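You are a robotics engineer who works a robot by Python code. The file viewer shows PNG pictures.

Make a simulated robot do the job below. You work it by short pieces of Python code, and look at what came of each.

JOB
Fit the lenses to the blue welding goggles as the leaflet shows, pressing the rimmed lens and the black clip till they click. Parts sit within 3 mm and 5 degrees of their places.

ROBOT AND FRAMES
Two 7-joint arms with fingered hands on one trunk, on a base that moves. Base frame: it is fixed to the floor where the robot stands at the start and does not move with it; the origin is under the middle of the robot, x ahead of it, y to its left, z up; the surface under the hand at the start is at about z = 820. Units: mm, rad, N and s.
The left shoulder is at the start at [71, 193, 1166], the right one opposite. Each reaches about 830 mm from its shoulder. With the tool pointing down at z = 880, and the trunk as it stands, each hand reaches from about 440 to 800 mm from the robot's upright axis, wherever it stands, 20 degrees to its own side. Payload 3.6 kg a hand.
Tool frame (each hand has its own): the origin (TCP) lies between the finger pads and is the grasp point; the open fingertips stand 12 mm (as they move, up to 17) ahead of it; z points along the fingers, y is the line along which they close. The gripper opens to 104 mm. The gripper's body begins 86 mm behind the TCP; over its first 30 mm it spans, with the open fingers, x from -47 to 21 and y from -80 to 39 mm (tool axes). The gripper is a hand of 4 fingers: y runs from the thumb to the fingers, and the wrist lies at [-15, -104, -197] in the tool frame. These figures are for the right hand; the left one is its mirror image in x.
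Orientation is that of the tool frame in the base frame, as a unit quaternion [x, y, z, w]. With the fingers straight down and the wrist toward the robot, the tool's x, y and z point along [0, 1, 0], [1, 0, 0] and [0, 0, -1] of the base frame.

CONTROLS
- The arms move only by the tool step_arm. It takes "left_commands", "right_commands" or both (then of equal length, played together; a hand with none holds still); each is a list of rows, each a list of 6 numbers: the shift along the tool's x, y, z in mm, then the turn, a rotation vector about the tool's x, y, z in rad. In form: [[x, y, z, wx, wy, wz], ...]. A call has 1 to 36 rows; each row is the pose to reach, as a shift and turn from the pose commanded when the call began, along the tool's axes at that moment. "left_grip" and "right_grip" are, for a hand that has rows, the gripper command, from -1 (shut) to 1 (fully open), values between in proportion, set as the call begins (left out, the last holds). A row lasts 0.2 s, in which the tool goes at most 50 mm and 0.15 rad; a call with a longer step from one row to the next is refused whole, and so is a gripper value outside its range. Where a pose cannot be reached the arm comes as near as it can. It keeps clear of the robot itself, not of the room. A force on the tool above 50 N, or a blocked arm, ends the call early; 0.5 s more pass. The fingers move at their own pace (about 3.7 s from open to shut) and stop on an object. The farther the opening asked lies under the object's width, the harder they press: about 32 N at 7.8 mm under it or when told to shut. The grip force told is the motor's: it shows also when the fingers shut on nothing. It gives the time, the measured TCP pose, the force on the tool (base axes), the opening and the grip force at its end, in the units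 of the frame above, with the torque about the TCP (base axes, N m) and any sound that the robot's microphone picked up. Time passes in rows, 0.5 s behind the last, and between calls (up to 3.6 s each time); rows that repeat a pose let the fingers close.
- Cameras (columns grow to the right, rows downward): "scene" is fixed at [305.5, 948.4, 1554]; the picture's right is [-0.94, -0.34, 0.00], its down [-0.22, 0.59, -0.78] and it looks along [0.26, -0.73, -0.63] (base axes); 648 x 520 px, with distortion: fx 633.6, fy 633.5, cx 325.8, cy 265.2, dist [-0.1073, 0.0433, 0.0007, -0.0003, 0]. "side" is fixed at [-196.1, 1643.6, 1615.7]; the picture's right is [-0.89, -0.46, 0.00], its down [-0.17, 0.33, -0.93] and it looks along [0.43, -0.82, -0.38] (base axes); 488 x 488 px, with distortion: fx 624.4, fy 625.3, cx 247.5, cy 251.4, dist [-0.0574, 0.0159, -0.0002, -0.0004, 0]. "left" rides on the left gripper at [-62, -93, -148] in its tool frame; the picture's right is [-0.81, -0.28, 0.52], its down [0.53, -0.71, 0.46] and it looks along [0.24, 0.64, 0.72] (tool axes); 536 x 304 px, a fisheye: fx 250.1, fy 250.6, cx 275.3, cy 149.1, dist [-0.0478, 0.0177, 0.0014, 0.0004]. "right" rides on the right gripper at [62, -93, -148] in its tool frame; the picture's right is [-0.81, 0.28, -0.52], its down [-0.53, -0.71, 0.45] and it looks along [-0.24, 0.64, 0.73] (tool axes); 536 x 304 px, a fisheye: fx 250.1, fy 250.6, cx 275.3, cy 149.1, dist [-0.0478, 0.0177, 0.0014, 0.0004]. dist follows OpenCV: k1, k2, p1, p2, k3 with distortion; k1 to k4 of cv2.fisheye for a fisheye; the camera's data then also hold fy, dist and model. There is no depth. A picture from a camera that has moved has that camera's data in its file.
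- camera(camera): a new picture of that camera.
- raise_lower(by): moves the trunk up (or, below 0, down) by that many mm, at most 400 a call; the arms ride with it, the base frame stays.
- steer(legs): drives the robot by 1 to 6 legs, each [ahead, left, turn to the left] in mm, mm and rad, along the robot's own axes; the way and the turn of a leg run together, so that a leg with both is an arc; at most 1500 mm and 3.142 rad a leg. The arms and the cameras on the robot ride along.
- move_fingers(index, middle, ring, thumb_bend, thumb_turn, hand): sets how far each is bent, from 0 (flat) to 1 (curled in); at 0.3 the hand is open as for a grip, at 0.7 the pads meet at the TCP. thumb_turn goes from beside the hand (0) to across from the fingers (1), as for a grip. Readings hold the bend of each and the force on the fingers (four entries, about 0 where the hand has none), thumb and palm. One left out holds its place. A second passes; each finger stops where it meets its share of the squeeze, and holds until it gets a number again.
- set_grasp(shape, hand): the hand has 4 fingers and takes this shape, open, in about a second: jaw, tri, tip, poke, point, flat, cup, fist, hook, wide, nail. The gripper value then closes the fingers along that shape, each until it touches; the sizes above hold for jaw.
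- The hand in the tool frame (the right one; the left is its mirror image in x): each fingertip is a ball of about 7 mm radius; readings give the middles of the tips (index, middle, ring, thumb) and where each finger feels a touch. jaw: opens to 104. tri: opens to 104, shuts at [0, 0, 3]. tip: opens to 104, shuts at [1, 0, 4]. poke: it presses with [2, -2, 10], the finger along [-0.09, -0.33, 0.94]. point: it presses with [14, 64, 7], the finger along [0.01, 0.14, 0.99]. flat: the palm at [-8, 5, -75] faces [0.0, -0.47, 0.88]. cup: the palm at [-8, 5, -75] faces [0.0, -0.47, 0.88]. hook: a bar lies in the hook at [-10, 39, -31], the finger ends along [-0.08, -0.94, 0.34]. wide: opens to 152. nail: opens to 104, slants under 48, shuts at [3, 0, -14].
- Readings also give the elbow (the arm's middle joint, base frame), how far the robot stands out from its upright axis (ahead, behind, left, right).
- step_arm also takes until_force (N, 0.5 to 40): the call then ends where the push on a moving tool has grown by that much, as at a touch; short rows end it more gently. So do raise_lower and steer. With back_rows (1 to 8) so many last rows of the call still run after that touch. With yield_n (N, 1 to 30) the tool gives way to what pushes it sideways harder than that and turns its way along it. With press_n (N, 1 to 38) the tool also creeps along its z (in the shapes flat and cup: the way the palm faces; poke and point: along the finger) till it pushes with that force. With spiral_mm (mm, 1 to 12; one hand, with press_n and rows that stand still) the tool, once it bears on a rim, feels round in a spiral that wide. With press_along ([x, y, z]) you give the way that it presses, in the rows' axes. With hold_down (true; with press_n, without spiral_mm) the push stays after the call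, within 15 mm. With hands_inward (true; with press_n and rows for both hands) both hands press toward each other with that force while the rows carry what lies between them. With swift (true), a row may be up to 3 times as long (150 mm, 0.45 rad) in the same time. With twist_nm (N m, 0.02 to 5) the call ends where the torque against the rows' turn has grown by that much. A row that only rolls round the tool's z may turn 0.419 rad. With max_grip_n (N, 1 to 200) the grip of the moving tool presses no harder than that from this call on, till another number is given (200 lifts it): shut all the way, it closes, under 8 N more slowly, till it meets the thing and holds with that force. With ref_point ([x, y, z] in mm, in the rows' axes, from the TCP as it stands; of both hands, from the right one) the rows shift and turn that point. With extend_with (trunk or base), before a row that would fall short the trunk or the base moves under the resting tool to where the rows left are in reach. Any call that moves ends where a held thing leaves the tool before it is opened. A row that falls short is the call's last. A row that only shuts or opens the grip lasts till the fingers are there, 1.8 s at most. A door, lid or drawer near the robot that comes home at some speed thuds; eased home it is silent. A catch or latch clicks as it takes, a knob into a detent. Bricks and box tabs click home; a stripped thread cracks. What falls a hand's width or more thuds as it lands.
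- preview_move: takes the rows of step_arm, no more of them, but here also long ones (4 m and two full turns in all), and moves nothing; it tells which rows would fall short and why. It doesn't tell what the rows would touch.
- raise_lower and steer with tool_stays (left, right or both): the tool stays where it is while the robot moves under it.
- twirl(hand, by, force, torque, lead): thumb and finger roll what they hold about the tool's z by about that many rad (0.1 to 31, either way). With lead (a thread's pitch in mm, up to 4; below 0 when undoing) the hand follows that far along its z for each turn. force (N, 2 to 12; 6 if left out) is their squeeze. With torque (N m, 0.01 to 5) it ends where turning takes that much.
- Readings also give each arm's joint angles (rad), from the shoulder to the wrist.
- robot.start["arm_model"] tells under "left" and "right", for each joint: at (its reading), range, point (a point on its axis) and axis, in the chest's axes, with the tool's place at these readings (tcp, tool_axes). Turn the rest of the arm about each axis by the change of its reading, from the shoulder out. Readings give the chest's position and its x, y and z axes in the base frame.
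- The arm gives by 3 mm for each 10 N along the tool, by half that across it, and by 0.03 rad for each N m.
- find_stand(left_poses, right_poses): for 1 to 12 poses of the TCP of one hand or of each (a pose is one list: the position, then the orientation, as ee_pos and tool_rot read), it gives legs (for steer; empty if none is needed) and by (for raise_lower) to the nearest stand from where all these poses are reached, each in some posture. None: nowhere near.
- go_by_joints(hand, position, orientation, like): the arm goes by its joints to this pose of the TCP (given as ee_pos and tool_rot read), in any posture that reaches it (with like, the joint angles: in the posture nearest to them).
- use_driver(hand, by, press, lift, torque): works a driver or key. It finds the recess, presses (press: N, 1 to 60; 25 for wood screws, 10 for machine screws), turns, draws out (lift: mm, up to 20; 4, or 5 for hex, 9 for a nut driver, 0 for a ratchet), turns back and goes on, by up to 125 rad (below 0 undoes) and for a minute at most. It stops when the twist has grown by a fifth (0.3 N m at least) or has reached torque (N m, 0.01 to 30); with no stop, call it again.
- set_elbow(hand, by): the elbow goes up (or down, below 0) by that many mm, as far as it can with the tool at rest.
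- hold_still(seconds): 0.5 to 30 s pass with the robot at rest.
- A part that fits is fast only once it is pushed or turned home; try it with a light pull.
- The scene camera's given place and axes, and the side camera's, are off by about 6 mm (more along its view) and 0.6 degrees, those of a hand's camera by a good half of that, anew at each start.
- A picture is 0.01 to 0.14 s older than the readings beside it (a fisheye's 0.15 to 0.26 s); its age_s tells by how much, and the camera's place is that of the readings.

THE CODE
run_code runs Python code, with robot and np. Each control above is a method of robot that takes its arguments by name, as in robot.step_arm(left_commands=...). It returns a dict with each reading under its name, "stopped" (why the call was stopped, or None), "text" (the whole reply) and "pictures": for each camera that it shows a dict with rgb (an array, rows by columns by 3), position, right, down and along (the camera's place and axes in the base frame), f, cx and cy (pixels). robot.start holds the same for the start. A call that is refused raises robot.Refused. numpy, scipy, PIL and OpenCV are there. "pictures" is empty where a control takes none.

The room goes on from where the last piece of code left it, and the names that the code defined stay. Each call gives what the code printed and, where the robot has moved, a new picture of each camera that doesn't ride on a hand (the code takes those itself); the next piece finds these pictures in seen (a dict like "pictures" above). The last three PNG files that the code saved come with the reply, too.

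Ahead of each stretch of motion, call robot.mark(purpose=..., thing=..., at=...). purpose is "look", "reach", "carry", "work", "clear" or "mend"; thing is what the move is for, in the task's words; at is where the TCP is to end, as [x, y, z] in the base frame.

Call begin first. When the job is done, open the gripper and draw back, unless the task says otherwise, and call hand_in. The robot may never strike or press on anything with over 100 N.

Request:
begin()

```text
The code runs in /workdir/runs/start0.
clock: 0.0
left_ee_pos: [350.4, 465.2, 1087.6]
left_tool_rot: [0.707, 0.707, 0.0, -0.001]
left_ft_force: [0.4, 0.0, -0.9]
left_wrist_torque: [0.02, -0.02, 0.0]
left_gripper_width: 103.9
left_grasp_force: 0.1
left_shape: jaw
left_bend: [0.3, 0.3, 0.3, 0.3, 0.97]
left_finger forces: [0.1, 0.0, 0.0, 0.1, 0.0, 0.0]
left_fingertips: [[-6.5, 57.8, 3.7], [11.2, 59.5, 4.1], [28.4, 60.4, -0.3], [-0.1, -59.0, 2.1]]
left_joint angles: [0.204, 1.168, 1.101, 2.072, 1.421, -1.792, 0.138]
left_elbow: [55.5, 488.6, 1068.3]
right_ee_pos: [350.6, 54.2, 1163.0]
right_tool_rot: [0.707, 0.707, 0.001, 0.001]
right_ft_force: [-0.3, 0.3, -0.3]
right_wrist_torque: [-0.02, 0.02, 0.02]
right_gripper_width: 103.8
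right_grasp_force: 0.2
right_shape: jaw
right_bend: [0.3, 0.3, 0.3, 0.3, 0.97]
right_finger forces: [0.0, 0.0, 0.0, 0.0, 0.1, 0.0]
right_fingertips: [[6.0, 58.1, 3.1], [-11.4, 59.2, 4.1], [-27.9, 59.7, -0.3], [0.1, -58.7, 2.5]]
right_joint angles: [2.44, 0.175, -1.166, 2.105, -1.634, 2.009, -1.279]
right_elbow: [356.6, -221.3, 1289.0]
trunk travel left (down, up): [-399.0, 137.0]
robot x, y, heading: [1.6, -1.2, -0.006]
stands out: [433.0, 260.0, 564.0, 292.0]
chest position: [53.9, 0.8, 1175.1]
chest axes: [[0.8805, 0.0, -0.4741], [0.0, 1.0, 0.0], [0.4741, 0.0, 0.8805]]
at 0 s; pictures: scene, side
```

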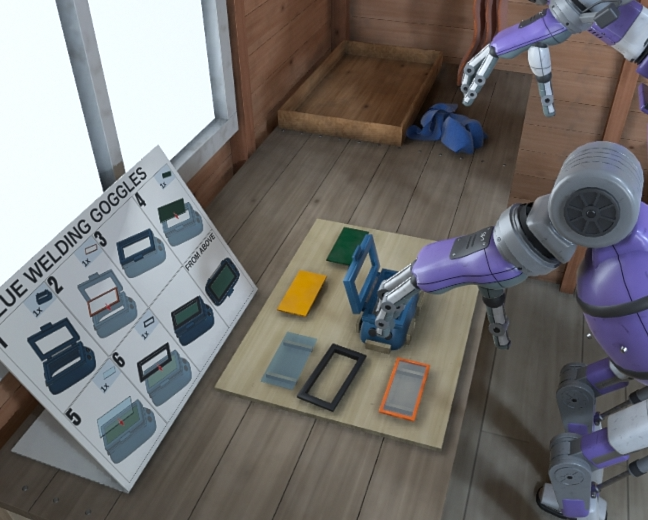

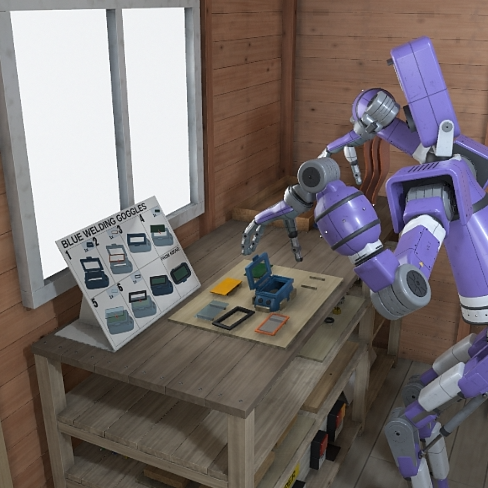

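```python
from PIL import Image
import cv2, os
print(robot.start.keys())
P={}
for c in ['scene','side','left','right']:
    r=robot.camera(camera=c)
    P[c]=r['pictures'][c]
    print(c,{k:v for k,v in P[c].items() if k!='rgb'})
def sv(img,name,box=None,s=1):
    im=Image.fromarray(img)
    if box: im=im.crop(box)
    im=im.resize((int(im.width*s),int(im.height*s)),Image.LANCZOS)
    im.save(name)
sv(P['scene']['rgb'],'a.png',(0,130,270,500),4)
sv(P['left']['rgb'],'b.png',None,3)
sv(P['right']['rgb'],'c.png',None,3)
print(robot.start['arm_model'])
```

```text
dict_keys(['stopped', 'text', 'clock', 'left_ee_pos', 'left_tool_rot', 'left_ft_force', 'left_wrist_torque', 'left_gripper_width', 'left_grasp_force', 'left_shape', 'left_bend', 'left_finger forces', 'left_fingertips', 'left_joint angles', 'left_elbow', 'right_ee_pos', 'right_tool_rot', 'right_ft_force', 'right_wrist_torque', 'right_gripper_width', 'right_grasp_force', 'right_shape', 'right_bend', 'right_finger forces', 'right_fingertips', 'right_joint angles', 'right_elbow', 'trunk travel left (down, up)', 'robot x, y, heading', 'stands out', 'chest position', 'chest axes', 'pictures', 'arm_model'])
scene {'position': array([ 305.5,  948.4, 1554. ]), 'right': array([-0.9399, -0.3414,  0.    ]), 'down': array([-0.2154,  0.593 , -0.7759]), 'along': array([ 0.2649, -0.7292, -0.6309]), 'f': 633.6, 'cx': 325.8, 'cy': 265.2, 'fy': 633.5, 'dist': array([-0.1073,  0.0433,  0.0007, -0.0003,  0.    ]), 'model': 'radial', 'age_s': 0.087}
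side {'position': array([-196.1, 1643.6, 1615.7]), 'right': array([-0.8865, -0.4628,  0.    ]), 'down': array([-0.1736,  0.3324, -0.927 ]), 'along': array([ 0.429 , -0.8218, -0.375 ]), 'f': 624.4, 'cx': 247.5, 'cy': 251.4, 'fy': 625.3, 'dist': array([-0.0574,  0.0159, -0.0002, -0.0004,  0.    ]), 'model': 'radial', 'age_s': 0.066}
left {'position': array([ 257.1,  403.9, 1235.6]), 'right': array([-0.2739, -0.8112, -0.5166]), 'down': array([-0.714 ,  0.5314, -0.4558]), 'along': array([ 0.6443,  0.2441, -0.7248]), 'f': 250.1, 'cx': 275.3, 'cy': 149.1, 'fy': 250.6, 'dist': array([-0.0478,  0.0177,  0.0014,  0.0004]), 'model': 'fisheye', 'age_s': 0.221}
right {'position': array([ 256.2,  116.3, 1308.8]), 'right': array([ 0.2749, -0.8105,  0.5173]), 'down': array([-0.7129, -0.5329, -0.456 ]), 'along': array([ 0.6452, -0.2433, -0.7242]), 'f': 250.1, 'cx': 275.3, 'cy': 149.1, 'fy': 250.6, 'dist': array([-0.0478,  0.0177,  0.0014,  0.0004]), 'model': 'fisheye', 'age_s': 0.172}
{'left': {'at': [0.20455, 1.16675, 1.10095, 2.07188, 1.4207, -1.79228, 0.13806], 'range': [[-1.15192, 2.96706], [-0.40143, 2.56563], [-2.56563, 2.56563], [0.03491, 2.51327], [-2.86234, 2.86234], [-2.00713, 2.00713], [-3.00197, 3.00197]], 'point': [[20.0, 124.6, 0.0], [20.0, 192.6, 0.0], [27.5, 278.7, -36.0], [53.0, 489.7, -94.0], [77.7, 505.8, -1.9], [117.7, 479.5, 188.0], [167.7, 479.5, 165.0]], 'axis': [[0.0, -1.0, 0.0], [0.9791, 0.0, 0.2032], [-0.0799, -0.9195, 0.3849], [0.9576, -0.178, -0.2264], [-0.2043, 0.1343, -0.9697], [-0.0575, -0.9905, -0.1251], [-0.9085, 0.0, 0.4179]], 'slides': [False, False, False, False, False, False, False], 'tcp': [303.2, 464.5, 63.8], 'tool_axes': [[0.0, 1.0, 0.0], [0.8805, 0.0, 0.474], [0.474, 0.0, -0.8805]]}, 'right': {'at': [2.4391, 0.17401, -1.16588, 2.10487, -1.63328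, 2.00957, -1.27985], 'range': [[-1.15192, 2.96706], [-0.40143, 2.56563], [-2.56563, 2.56563], [0.03491, 2.51327], [-2.86234, 2.86234], [-2.00713, 2.00713], [-3.00197, 3.00197]], 'point': [[20.0, -124.6, 0.0], [20.0, -192.6, 0.0], [79.6, -208.8, 70.4], [212.8, -220.2, 245.5], [180.2, -131.2, 264.5], [83.5, 38.7, 252.9], [133.4, 38.7, 230.0]], 'axis': [[0.0, -1.0, 0.0], [0.7633, 0.0, -0.6461], [0.6363, -0.1731, 0.7517], [-0.7456, -0.3879, 0.5418], [-0.4943, 0.8673, -0.0592], [-0.3996, -0.2871, -0.8706], [0.9089, -0.0003, -0.4171]], 'slides': [False, False, False, False, False, False, False], 'tcp': [269.0, 53.6, 128.9], 'tool_axes': [[0.0002, 1.0, -0.0003], [0.8801, 0.0, 0.4749], [0.4749, -0.0004, -0.8801]]}}
at 0 s; pictures: a.png, b.png, c.png
```

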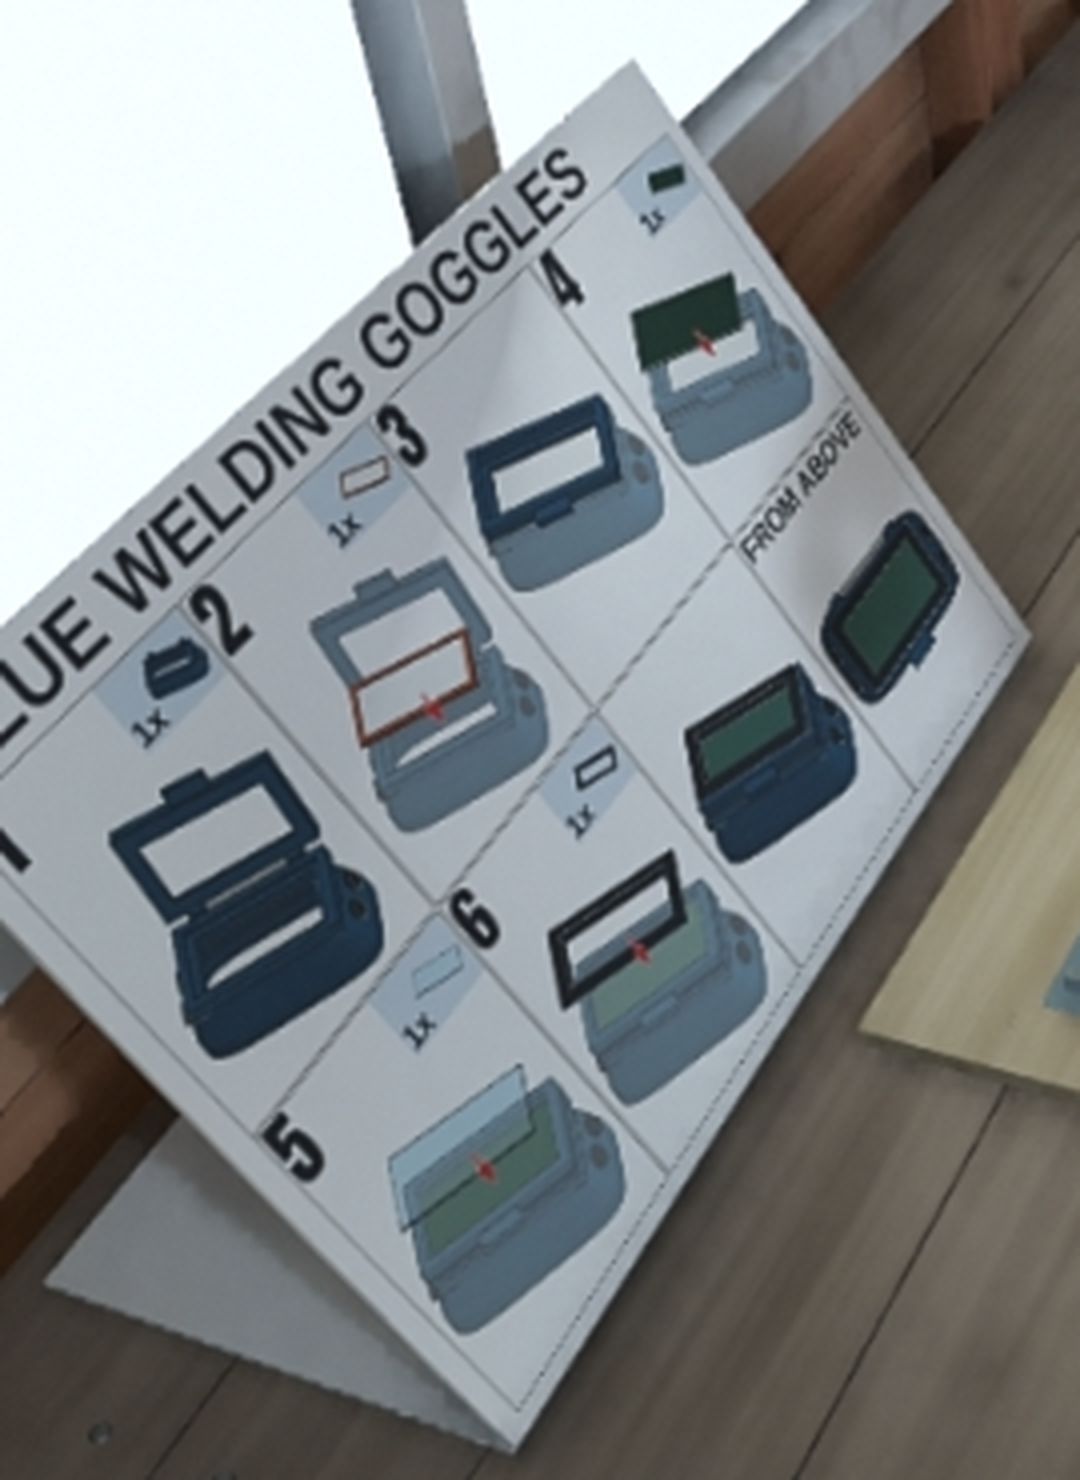

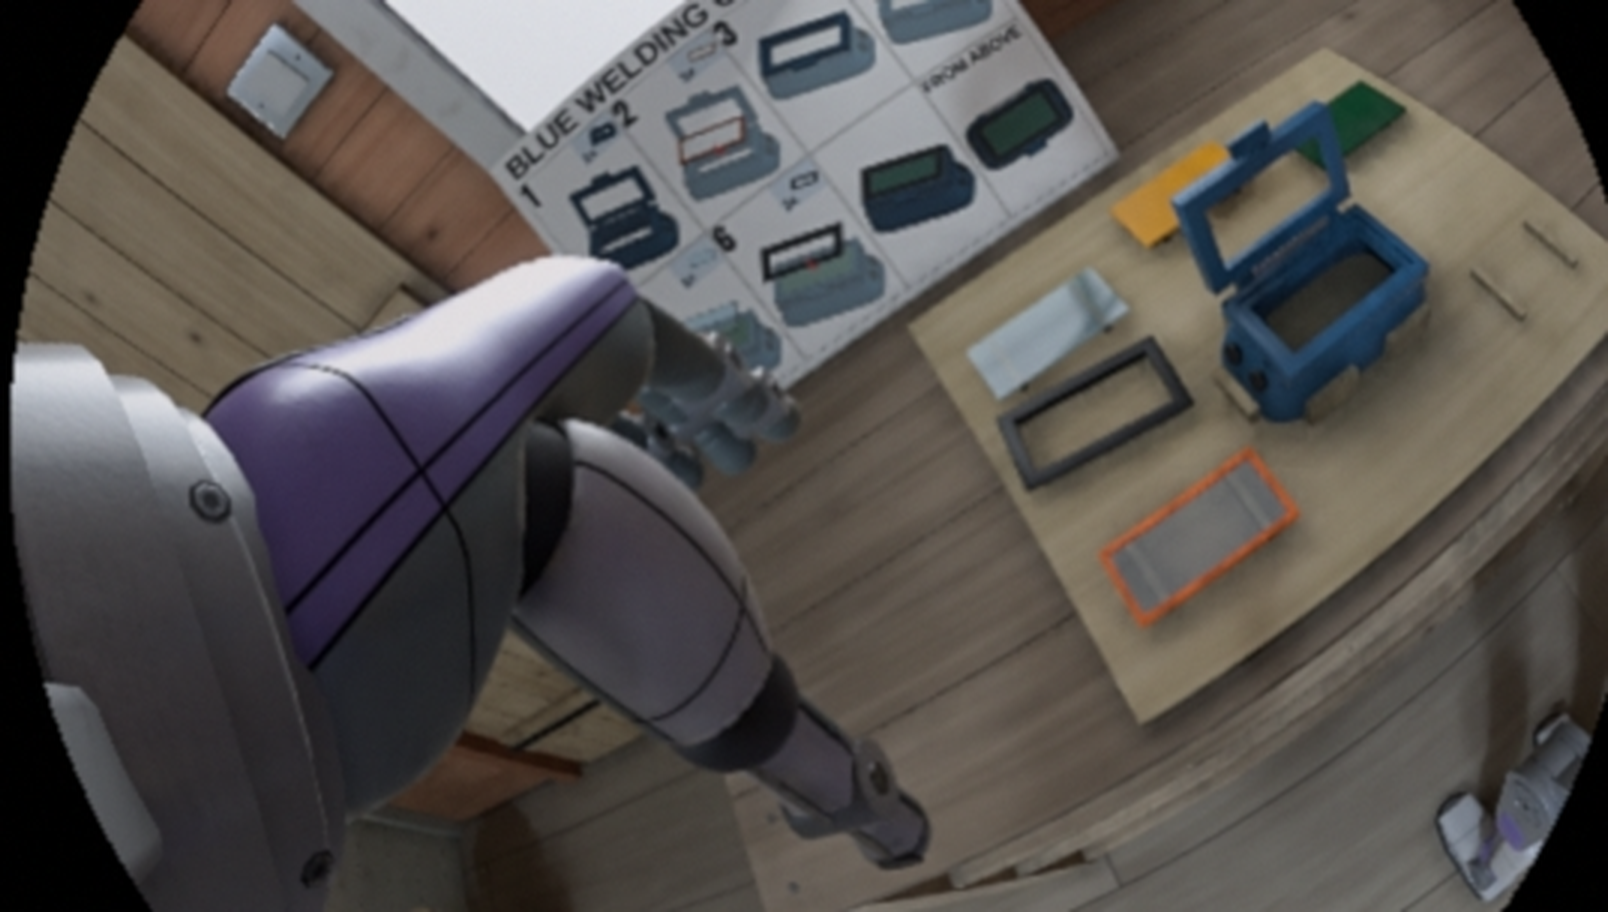

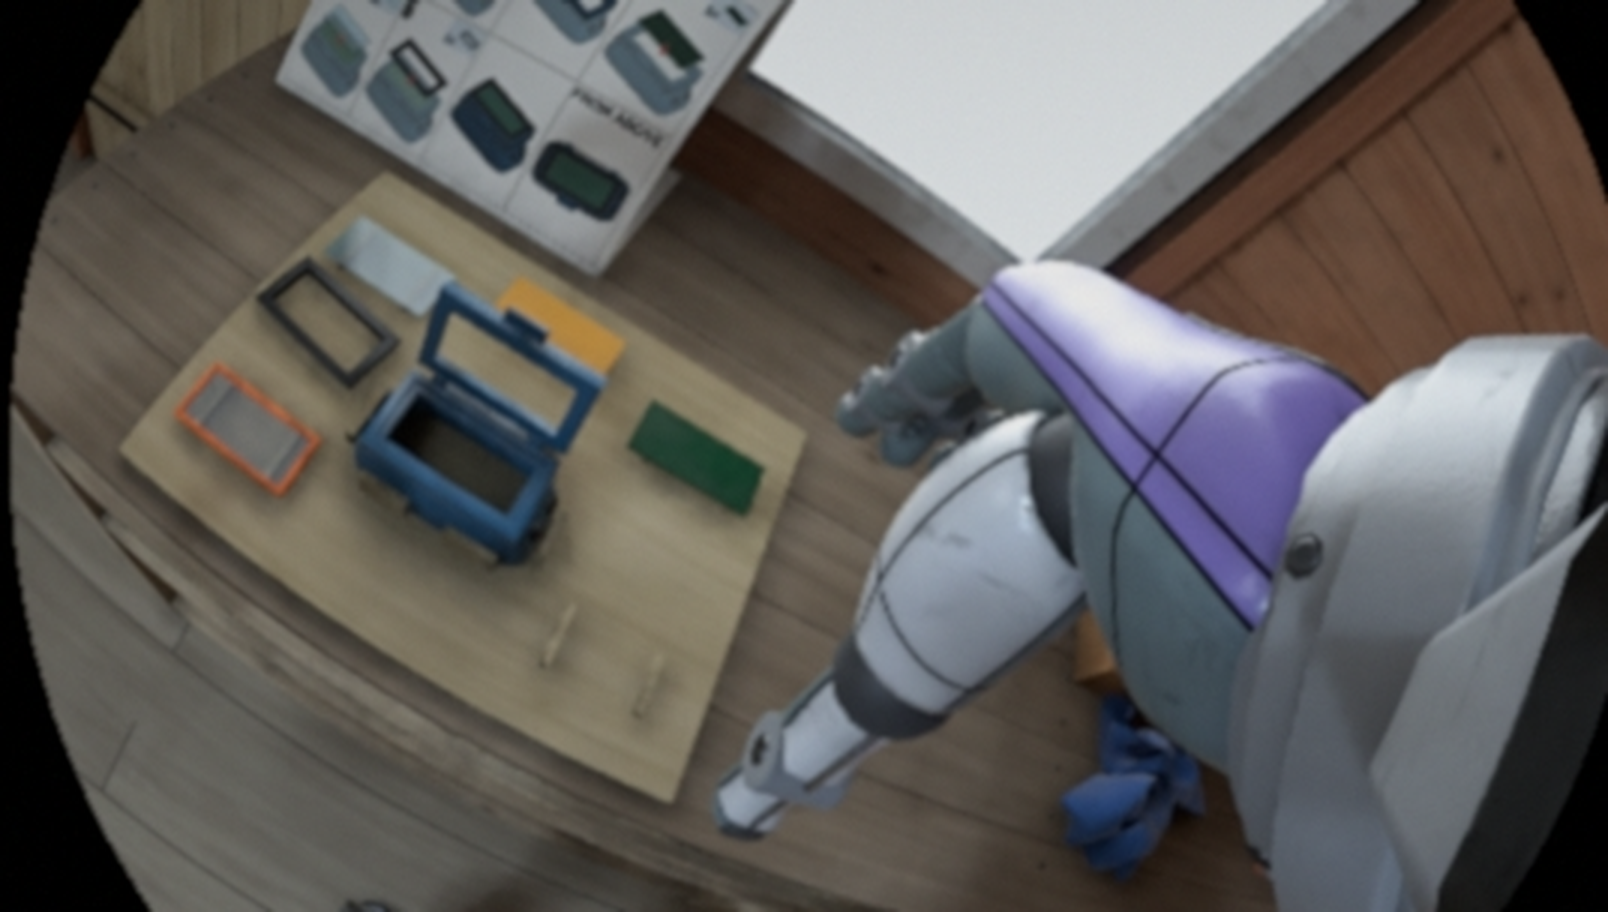

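```python
def avgpic(c,n=8):
    ims=[]
    for i in range(n):
        p=robot.camera(camera=c)['pictures'][c]
        ims.append(p['rgb'].astype(np.float32))
    p=dict(p); p['std']=np.std(ims,0).mean(); p['rgb']=np.clip(np.mean(ims,0)+.5,0,255).astype(np.uint8)
    return p
for c in P: 
    P[c]=avgpic(c); print(c,P[c]['std'])
def proj(p,X):
    X=np.atleast_2d(np.array(X,float))-p['position']
    R=np.array([p['right'],p['down'],p['along']])
    c=X@R.T
    d=p['dist']
    if p['model']=='fisheye':
        r=np.hypot(c[:,0],c[:,1]); th=np.arctan2(r,c[:,2])
        td=th*(1+d[0]*th**2+d[1]*th**4+d[2]*th**6+d[3]*th**8)
        x=c[:,0]/np.maximum(r,1e-9)*td; y=c[:,1]/np.maximum(r,1e-9)*td
    else:
        a=c[:,0]/c[:,2]; b=c[:,1]/c[:,2]; r2=a*a+b*b
        k=1+d[0]*r2+d[1]*r2**2+d[4]*r2**3
        x=a*k+2*d[2]*a*b+d[3]*(r2+2*a*a); y=b*k+d[2]*(r2+2*b*b)+2*d[3]*a*b
    return np.c_[x*p['f']+p['cx'],y*p['fy']+p['cy']]
def ray(p,uv):
    uv=np.atleast_2d(np.array(uv,float))
    d=p['dist']
    R=np.array([p['right'],p['down'],p['along']])
    if p['model']=='fisheye':
        x=(uv[:,0]-p['cx'])/p['f']; y=(uv[:,1]-p['cy'])/p['fy']; td=np.hypot(x,y); th=td.copy()
        for i in range(20): th=td/(1+d[0]*th**2+d[1]*th**4+d[2]*th**6+d[3]*th**8)
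        v=np.c_[x/td*np.sin(th),y/td*np.sin(th),np.cos(th)]
    else:
        K=np.array([[p['f'],0,p['cx']],[0,p['fy'],p['cy']],[0,0,1]])
        n=cv2.undistortPoints(uv.reshape(-1,1,2),K,d).reshape(-1,2)
        v=np.c_[n,np.ones(len(n))]; v/=np.linalg.norm(v,axis=1)[:,None]
    return v@R
def onz(p,uv,z):
    v=ray(p,uv); t=(z-p['position'][2])/v[:,2]
    return p['position']+v*t[:,None]
def tri(obs):
    A=np.zeros((3,3)); b=np.zeros(3)
    for p,uv in obs:
        v=ray(p,uv)[0]; M=np.eye(3)-np.outer(v,v); A+=M; b+=M@p['position']
    X=np.linalg.solve(A,b)
    return X,[np.round(proj(p,X)[0]-uv,1) for p,uv in obs]
from PIL import ImageDraw
def zoom(p,name,box,s,pts=None,lines=None,grid=10,gamma=1):
    rgb=p['rgb']
    if gamma!=1: rgb=(255*(rgb/255.)**gamma).astype(np.uint8)
    im=Image.fromarray(rgb).crop(box); im=im.resize((int(im.width*s),int(im.height*s)),Image.BICUBIC)
    d=ImageDraw.Draw(im)
    f=lambda u,v:((u-box[0]+.5)*s,(v-box[1]+.5)*s)
    if grid:
        for u in range((box[0]//grid+1)*grid,box[2],grid):
            x=f(u,0)[0]; d.line([(x,0),(x,6)],fill='yellow'); d.text((x-8,8),str(u),fill='yellow')
            for v in range((box[1]//grid+1)*grid,box[3],grid):
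                y=f(0,v)[1]; d.point([(x,y),(x+1,y),(x,y+1),(x-1,y),(x,y-1)],fill='yellow')
        for v in range((box[1]//grid+1)*grid,box[3],grid):
            y=f(0,v)[1]; d.line([(0,y),(6,y)],fill='yellow'); d.text((8,y-5),str(v),fill='yellow')
    if pts is not None:
        for u,v in proj(p,pts):
            x,y=f(u,v); d.ellipse([x-3,y-3,x+3,y+3],outline='red')
    if lines is not None:
        for L in lines:
            L=np.array(L,float); LL=np.concatenate([np.linspace(L[i],L[i+1],8) for i in range(len(L)-1)])
            d.line([f(u,v) for u,v in proj(p,LL)],fill='magenta',width=1)
    im.save(name)
zoom(P['scene'],'a.png',(250,215,450,430),6)
zoom(P['left'],'b.png',(310,10,536,220),6)
zoom(P['right'],'c.png',(45,60,265,245),6)
```

```text
scene 0.6936641
side 0.6906554
left 4.0292325
right 3.5821745
at 0 s; pictures: a.png, b.png, c.png
```

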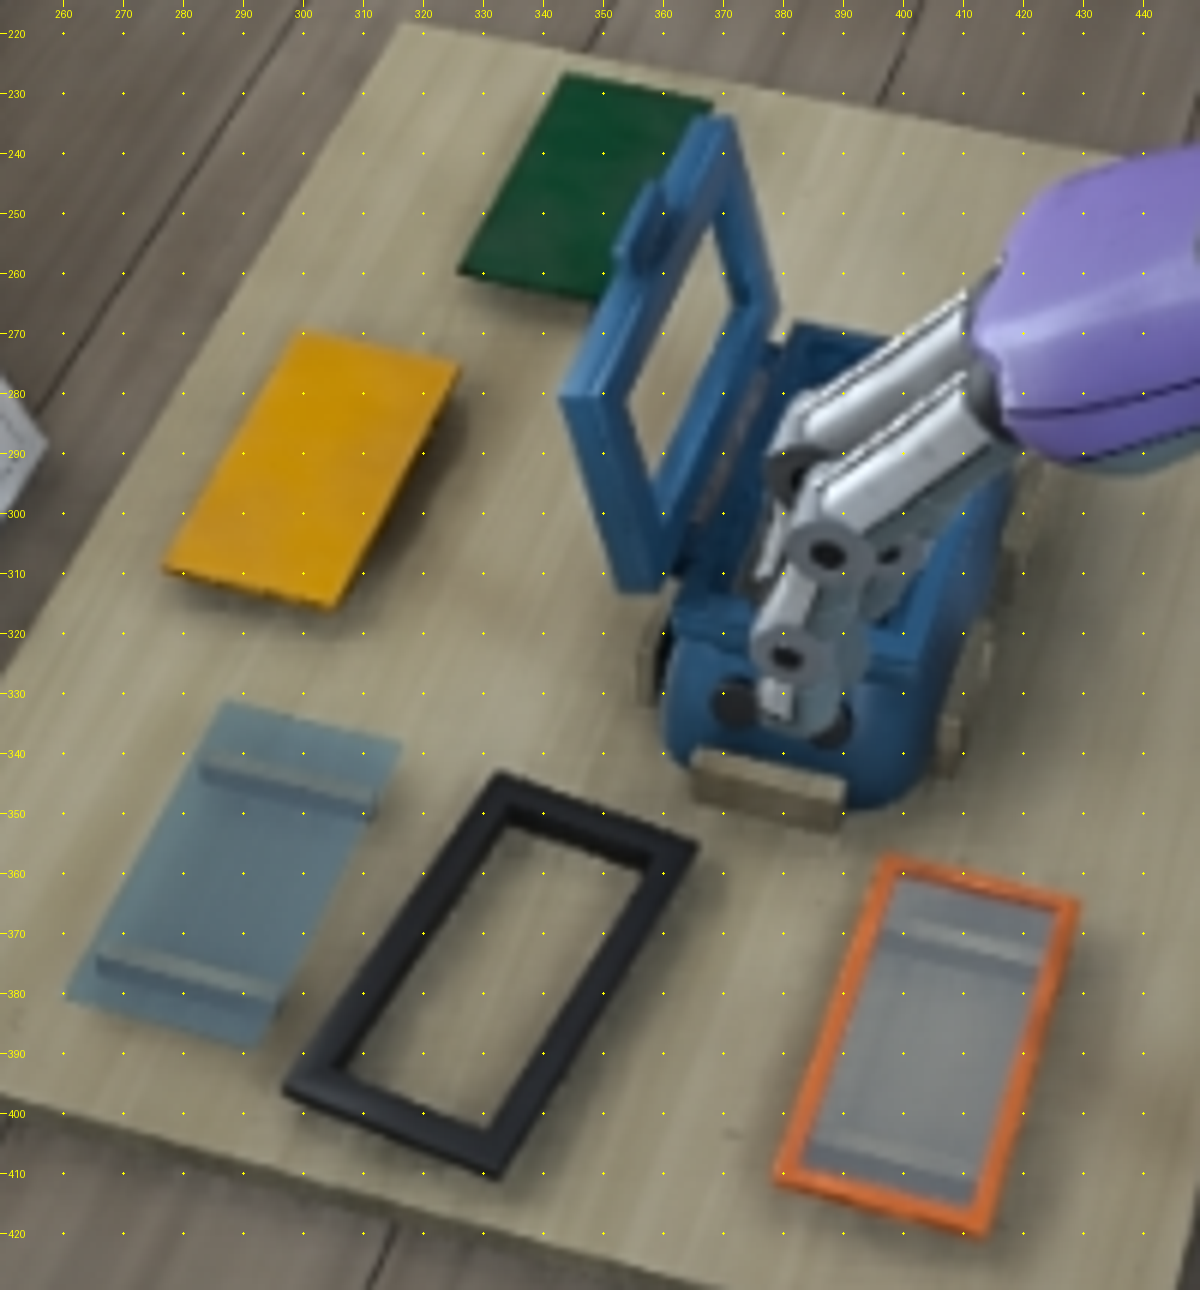

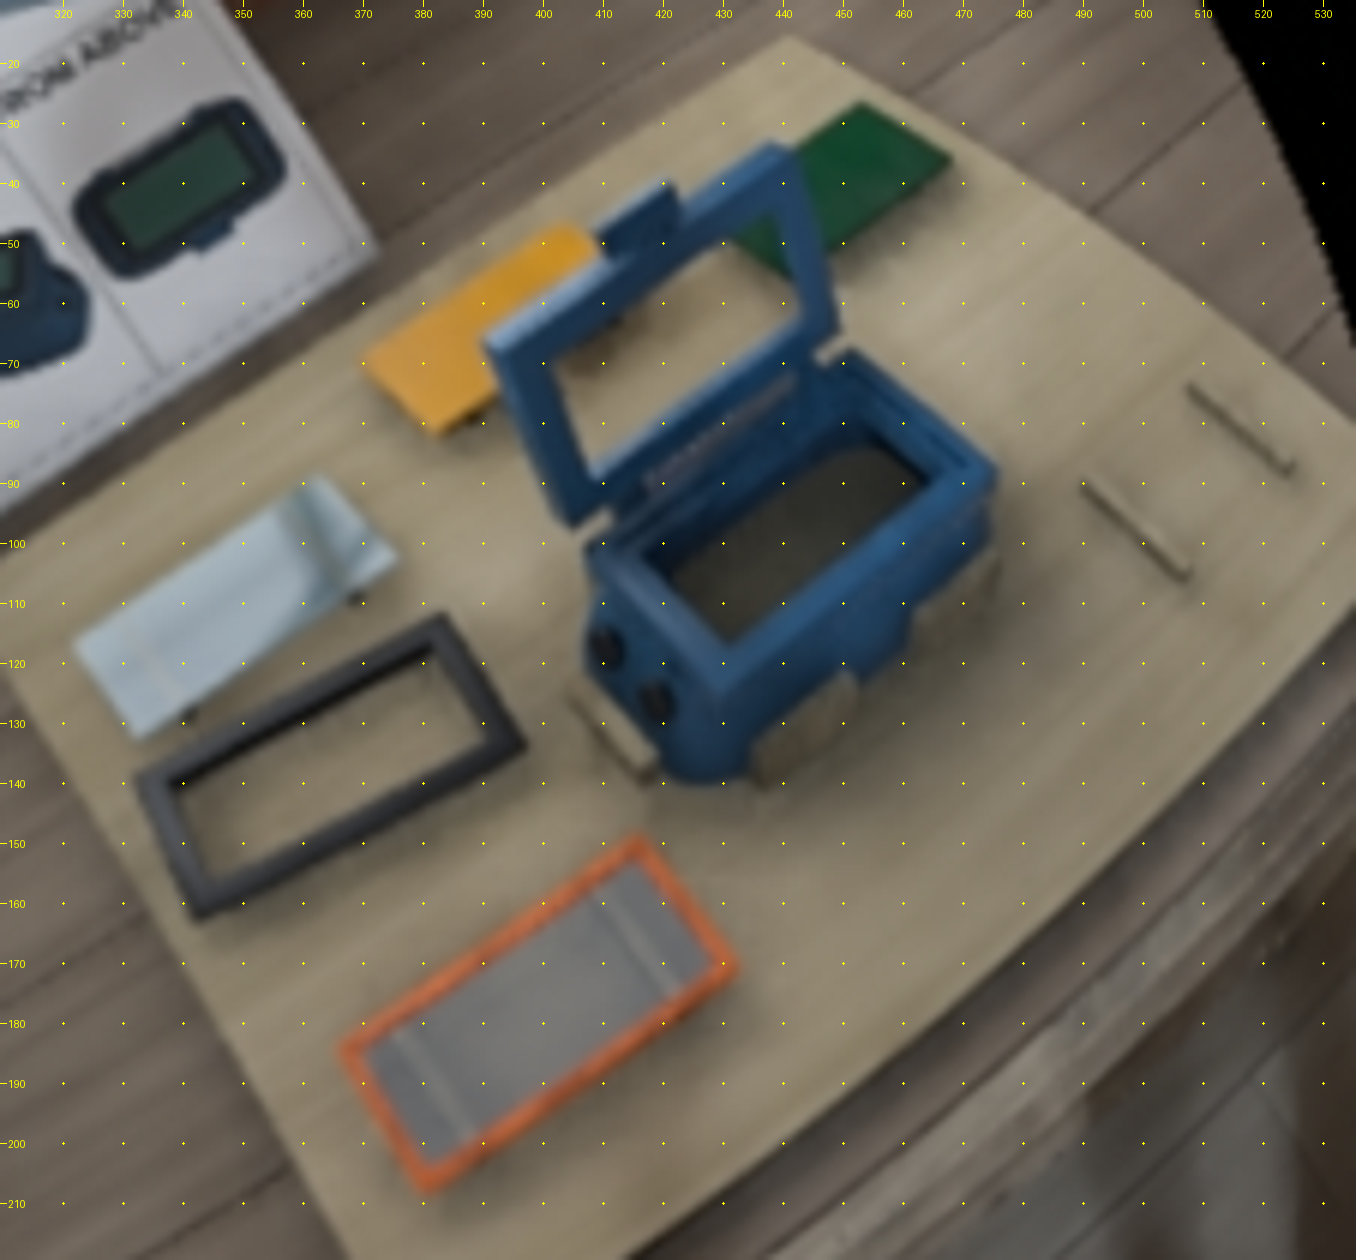

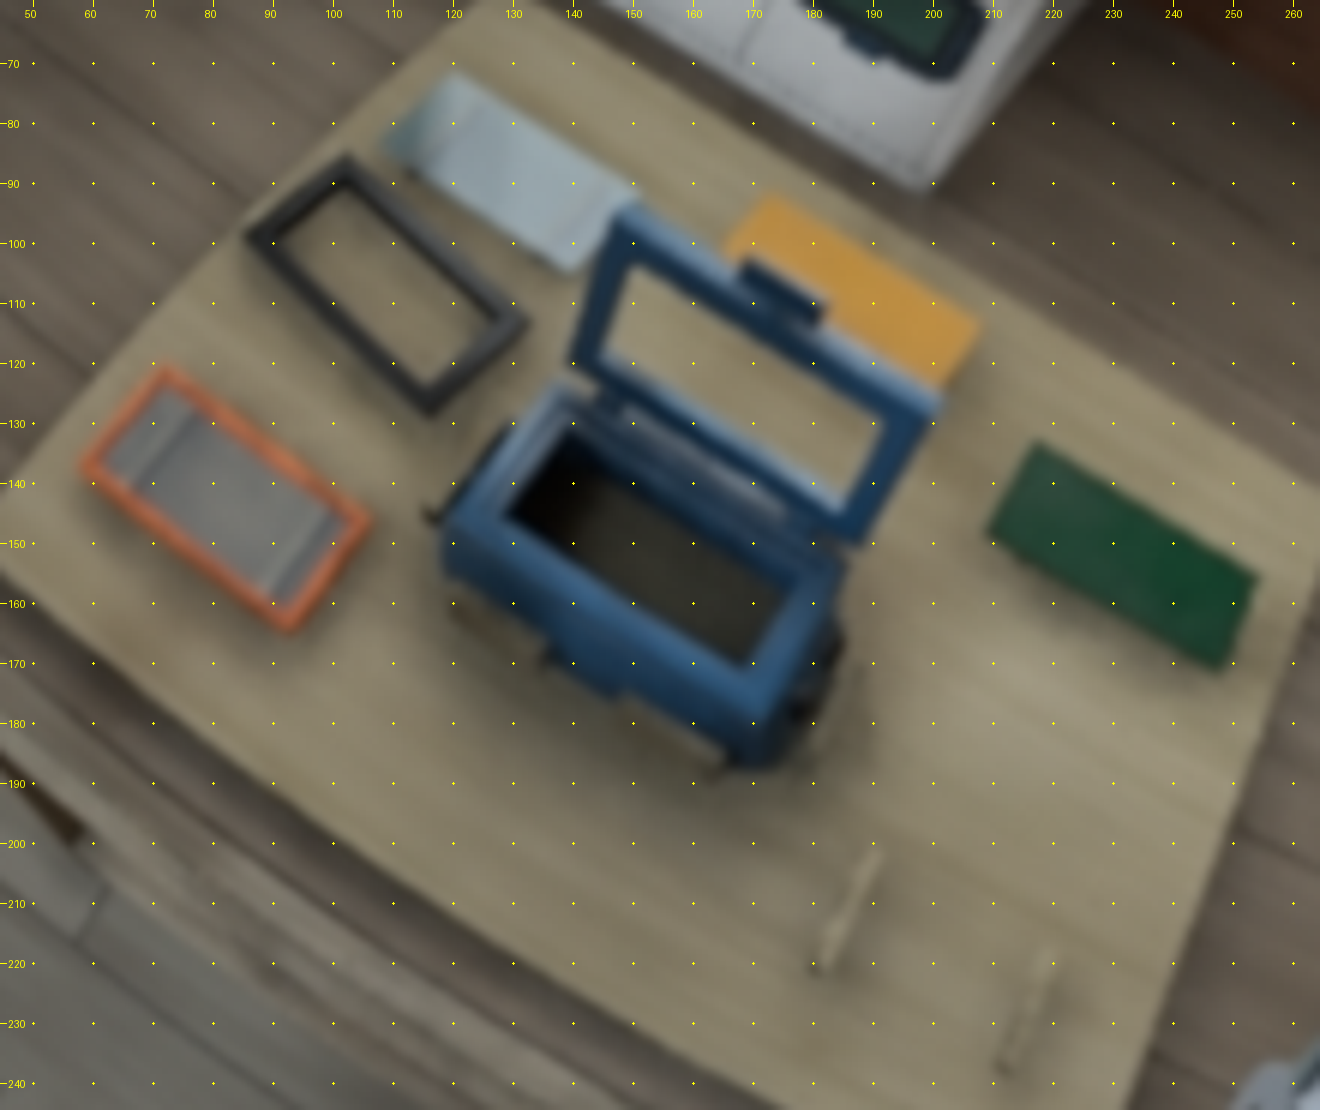

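```python
def Z(box,s): return lambda x,y:(x/s+box[0]-.5,y/s+box[1]-.5)
S=Z((250,215),6); L=Z((310,10),6); Rr=Z((45,60),6)
obs={
 'o_fr':{'scene':S(886,851),'left':L(641,832),'right':Rr(373,519)},
 'o_nr':{'scene':S(1081,901),'left':L(741,968),'right':Rr(291,634)},
 'o_nl':{'scene':S(988,1236),'left':L(427,1194),'right':Rr(78,466)},
 'o_fl':{'scene':S(773,1181),'left':L(336,1046),'right':Rr(165,364)},
 'k_fr':{'scene':S(497,769),'left':L(443,610),'right':Rr(530,321)},
 'k_nr':{'scene':S(699,845),'left':L(528,745),'right':Rr(430,418)},
 'k_nl':{'scene':S(497,1174),'left':L(198,921),'right':Rr(243,236)},
 'k_fl':{'scene':S(283,1086),'left':L(134,776),'right':Rr(346,153)},
 'c_fr':{'scene':S(224,699),'left':L(320,472)},
 'c_nr':{'scene':S(404,743),'left':L(399,558),'right':Rr(570,274)},
 'c_nl':{'scene':S(256,1049),'left':L(139,741),'right':Rr(380,146)},
 'c_fl':{'scene':S(63,998),'left':L(71,645),'right':Rr(456,70)},
 'y_fr':{'scene':S(298,328),'left':L(568,221),'right':Rr(982,324)},
 'y_nl':{'scene':S(334,608),'left':L(436,437)},
 'y_fl':{'scene':S(162,568),'left':L(359,358),'right':Rr(772,191)},
 'g_fr':{'scene':S(564,71),'left':L(861,99),'right':Rr(1260,577)},
 'g_nr':{'scene':S(714,101),'left':L(954,159),'right':Rr(1220,673)},
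 'g_fl':{'scene':S(457,270),'right':Rr(1037,439)},
 'b_fr':{'scene':S(401,22),'left':L(789,34),'right':(806/3-.5,433/3-.5)},
 'b_fl':{'scene':(215.5,386),'left':(908/3-.5,324/3-.5),'right':(387/3-.5,171/3-.5)},
 'b_nl':{'scene':(442,446),'left':(1143/3-.5,722/3-.5),'right':(120/3-.5,450/3-.5)},
 'G_fr':{'scene':S(793,321),'left':L(850,346),'right':Rr(848,562)},
 'G_nr':{'left':L(999,468),'right':Rr(762,712)},
 'G_nl':{'scene':S(918,660),'left':L(722,688),'right':Rr(442,524)},
 'G_fl':{'scene':S(674,611),'left':L(583,542),'right':Rr(558,380)},
 'F_tl':{'scene':S(603,399),'left':L(495,357),'right':Rr(615,215)},
 'F_tr':{'scene':S(731,117),'left':L(794,152),'right':Rr(931,418)},
 'F_bl':{'scene':S(657,592),'left':L(574,530),'right':Rr(568,362)},
 'F_br':{'scene':S(780,312),'left':L(842,328),'right':Rr(860,548)},
 'F_tl2':{'scene':S(561,397),'left':L(484,342),'right':Rr(627,198)},
 'F_tr2':{'scene':S(698,117),'left':L(772,141),'right':Rr(944,399)},
}
for k,o in obs.items():
    X,e=tri([(P[c],uv) for c,uv in o.items()]); print(k,X.round(1),e)
zoom(P['side'],'a.png',(160,240,360,360),7)
```

```text
o_fr [431.4 295.2 840.8] [array([-2.5,  0.3]), array([ 2.3, -0.4]), array([-1.4, -0.3])]
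o_nr [380.9 294.1 839. ] [array([-2.5,  0.6]), array([ 2.3, -0.8]), array([-1.5, -0.1])]
o_nl [377.6 402.1 838.7] [array([-2.5,  0.6]), array([ 2.5, -0.9]), array([-1.6, -0.3])]
o_fl [429.  403.7 839. ] [array([-2.6,  0.6]), array([ 3. , -0.5]), array([-1.5, -0.8])]
k_fr [533.9 300.  839.4] [array([-2.2,  0.1]), array([2.8, 0.3]), array([-1. , -1.2])]
k_nr [477.8 305.4 836.5] [array([-2.5,  0.2]), array([ 2.7, -0.1]), array([-1.3, -0.8])]
k_nl [490.6 421.2 836. ] [array([-2.3,  0.5]), array([ 2.8, -0.4]), array([-1.3, -0.9])]
k_fl [547.  415.3 838.3] [array([-2.3,  0.3]), array([3.1, 0.1]), array([-1.1, -1.4])]
c_fr [603.  309.4 853. ] [array([-0.5, -1.1]), array([0.1, 0.9])]
c_nr [559.7 300.4 841.1] [array([-2.3, -0.2]), array([2.8, 0.4]), array([-1.1, -1.2])]
c_nl [558.2 407.  838.2] [array([-2.8,  0.2]), array([ 3.4, -0.2]), array([-1.5, -1.3])]
c_fl [608.2 409.4 840.2] [array([-2.9, -0.2]), array([ 3.3, -0.1]), array([-1.5, -1.2])]
y_fr [646.9 153.8 844.7] [array([-1.5, -0.8]), array([1.6, 0.6]), array([-0.8, -0.6])]
y_nl [587.9 268.8 853.3] [array([-0.3, -0.7]), array([-0. ,  0.6])]
y_fl [645.9 260.  842.7] [array([-2.3, -1.2]), array([2.3, 0.7]), array([-1.1, -0.8])]
g_fr [614.9   6.4 846.5] [array([-1.7, -0.9]), array([1.9, 0.7]), array([-0.9, -0.8])]
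g_nr [565.3   5.1 845.7] [array([-1.8, -0.7]), array([1.6, 0.4]), array([-1. , -0.4])]
g_fl [612.5 108.1 842. ] [array([-0.8, -1. ]), array([-0.7,  0.6])]
b_fr [679.  -16.2 836.5] [array([-1.5, -1.3]), array([1.6, 0.8]), array([-0.9, -0.7])]
b_fl [668.9 435.3 833.8] [array([-2.9, -0.8]), array([3.4, 0.4]), array([-1.3, -1.4])]
b_nl [332.7 424.8 829.4] [array([-2.8,  1.2]), array([ 3.3, -1.2]), array([-1.9, -0.6])]
G_fr [501.5 142.6 878.9] [array([-1.9, -0.5]), array([1.7, 0.5]), array([-0.9, -0.4])]
G_nr [441.6 138.8 874.5] [array([-0.1, -0.2]), array([-0.1,  0.2])]
G_nl [433.7 261.3 876.8] [array([-1.7,  0.1]), array([2.5, 1.1]), array([-0.4, -1.4])]
G_fl [499.5 262.5 875.6] [array([-2.5, -0.8]), array([2.5, 1.1]), array([-1. , -0.9])]
F_tl [520.4 264.6 941.6] [array([-3.1, -0.1]), array([3.6, 0. ]), array([-1.7, -1.1])]
F_tr [522.4 142.2 943.8] [array([-1.7, -0.4]), array([2. , 0.6]), array([-0.8, -0.9])]
F_bl [503.9 262.5 879.8] [array([-2.4, -0.3]), array([2.3, 0.1]), array([-1.3, -0.5])]
F_br [506.3 141.7 881.6] [array([-2.2, -1.2]), array([1.7, 0.9]), array([-1.1, -0.2])]
F_tl2 [529.6 264.8 940.2] [array([-2. , -0.3]), array([2.2, 0.3]), array([-1. , -0.7])]
F_tr2 [531.8 142.4 942.2] [array([-1.8, -0.7]), array([2. , 0.7]), array([-0.9, -0.8])]
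at 0 s; pictures: a.png
```

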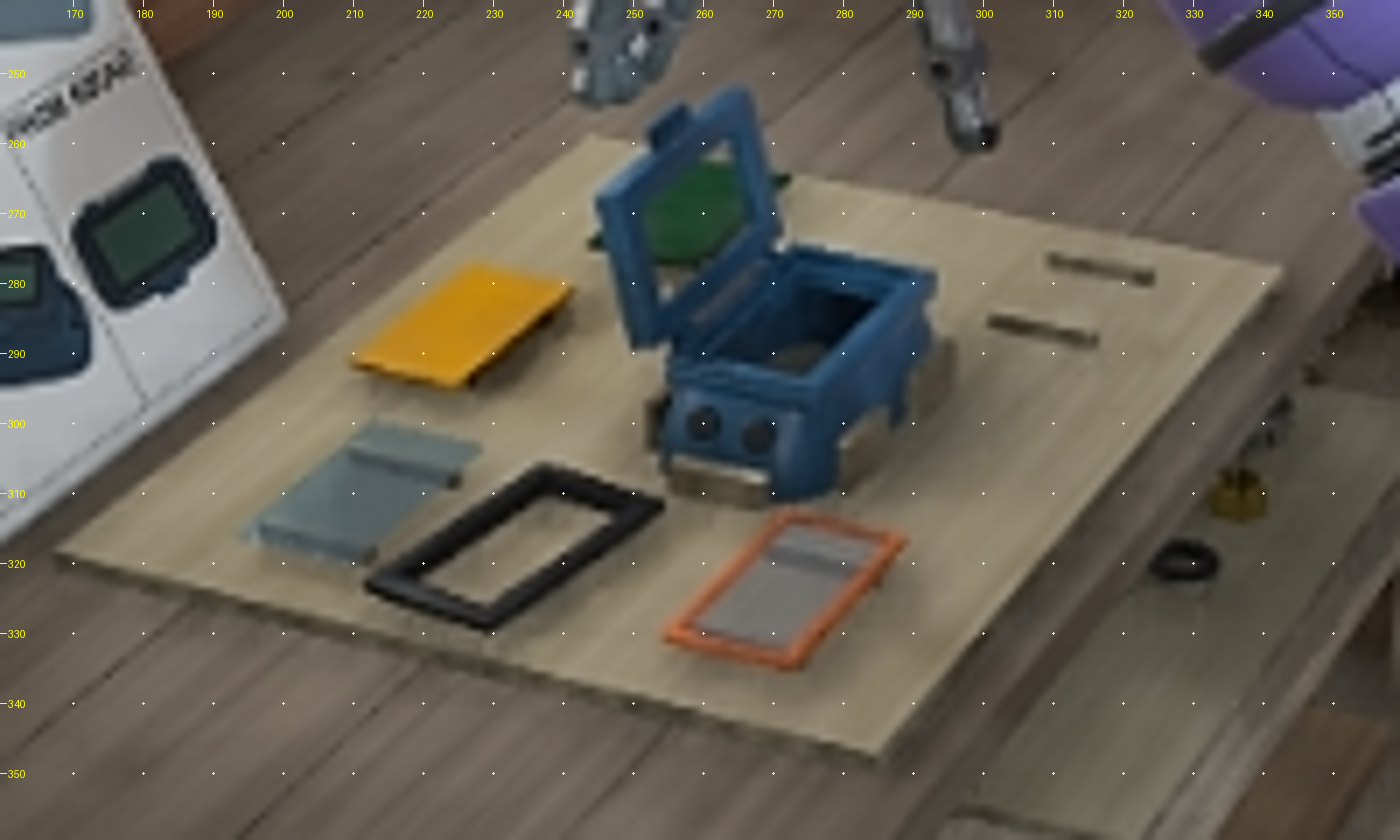

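```python
# leaflet corners
c1,e1=tri([(P['scene'],(257.3,288.5)),(P['left'],L(381,252)),(P['right'],Rr(920,192))])
c2,e2=tri([(P['scene'],(128,492)),(P['right'],(276/3-.5,78/3-.5)),(P['side'],(115,351))])
c3,e3=tri([(P['scene'],(158,144.5)),(P['side'],(154,195))])
print(c1,e1,c2,e2,c3,e3)
def rectify(p,O,U,V,W,H):
    a,b=np.meshgrid(np.linspace(0,1,W),np.linspace(0,1,H))
    X=O+a.reshape(-1,1)*U+b.reshape(-1,1)*V
    uv=proj(p,X).astype(np.float32)
    return cv2.remap(p['rgb'],uv[:,0].reshape(H,W),uv[:,1].reshape(H,W),cv2.INTER_LANCZOS4)
U=c1-c2; V=c1-c3; O=c3-U
print(np.linalg.norm(U),np.linalg.norm(V))
im=rectify(P['scene'],O,U,V,int(np.linalg.norm(U)*4.5),int(np.linalg.norm(V)*4.5))
Image.fromarray((255*(im/255.)**.65).astype(np.uint8)).save('a.png')
zoom(P['scene'],'b.png',(360,190,580,360),6)
zoom(P['side'],'c.png',(230,150,350,270),8)
```

```text
[702.18202105 213.00023238 831.09996569] [array([-1.7, -0.6]), array([2.1, 0.5]), array([-0.8, -1. ])] [695.84384922 627.77874756 823.55523341] [array([-2. ,  0.3]), array([-0.1,  0.2]), array([ 0.8, -0.2])] [ 850.03092913  220.61443668 1086.82748189] [array([-2.3,  0.4]), array([ 1.2, -0.1])]
414.895543553899 295.4891508508067
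at 0 s; pictures: a.png, b.png, c.png
```

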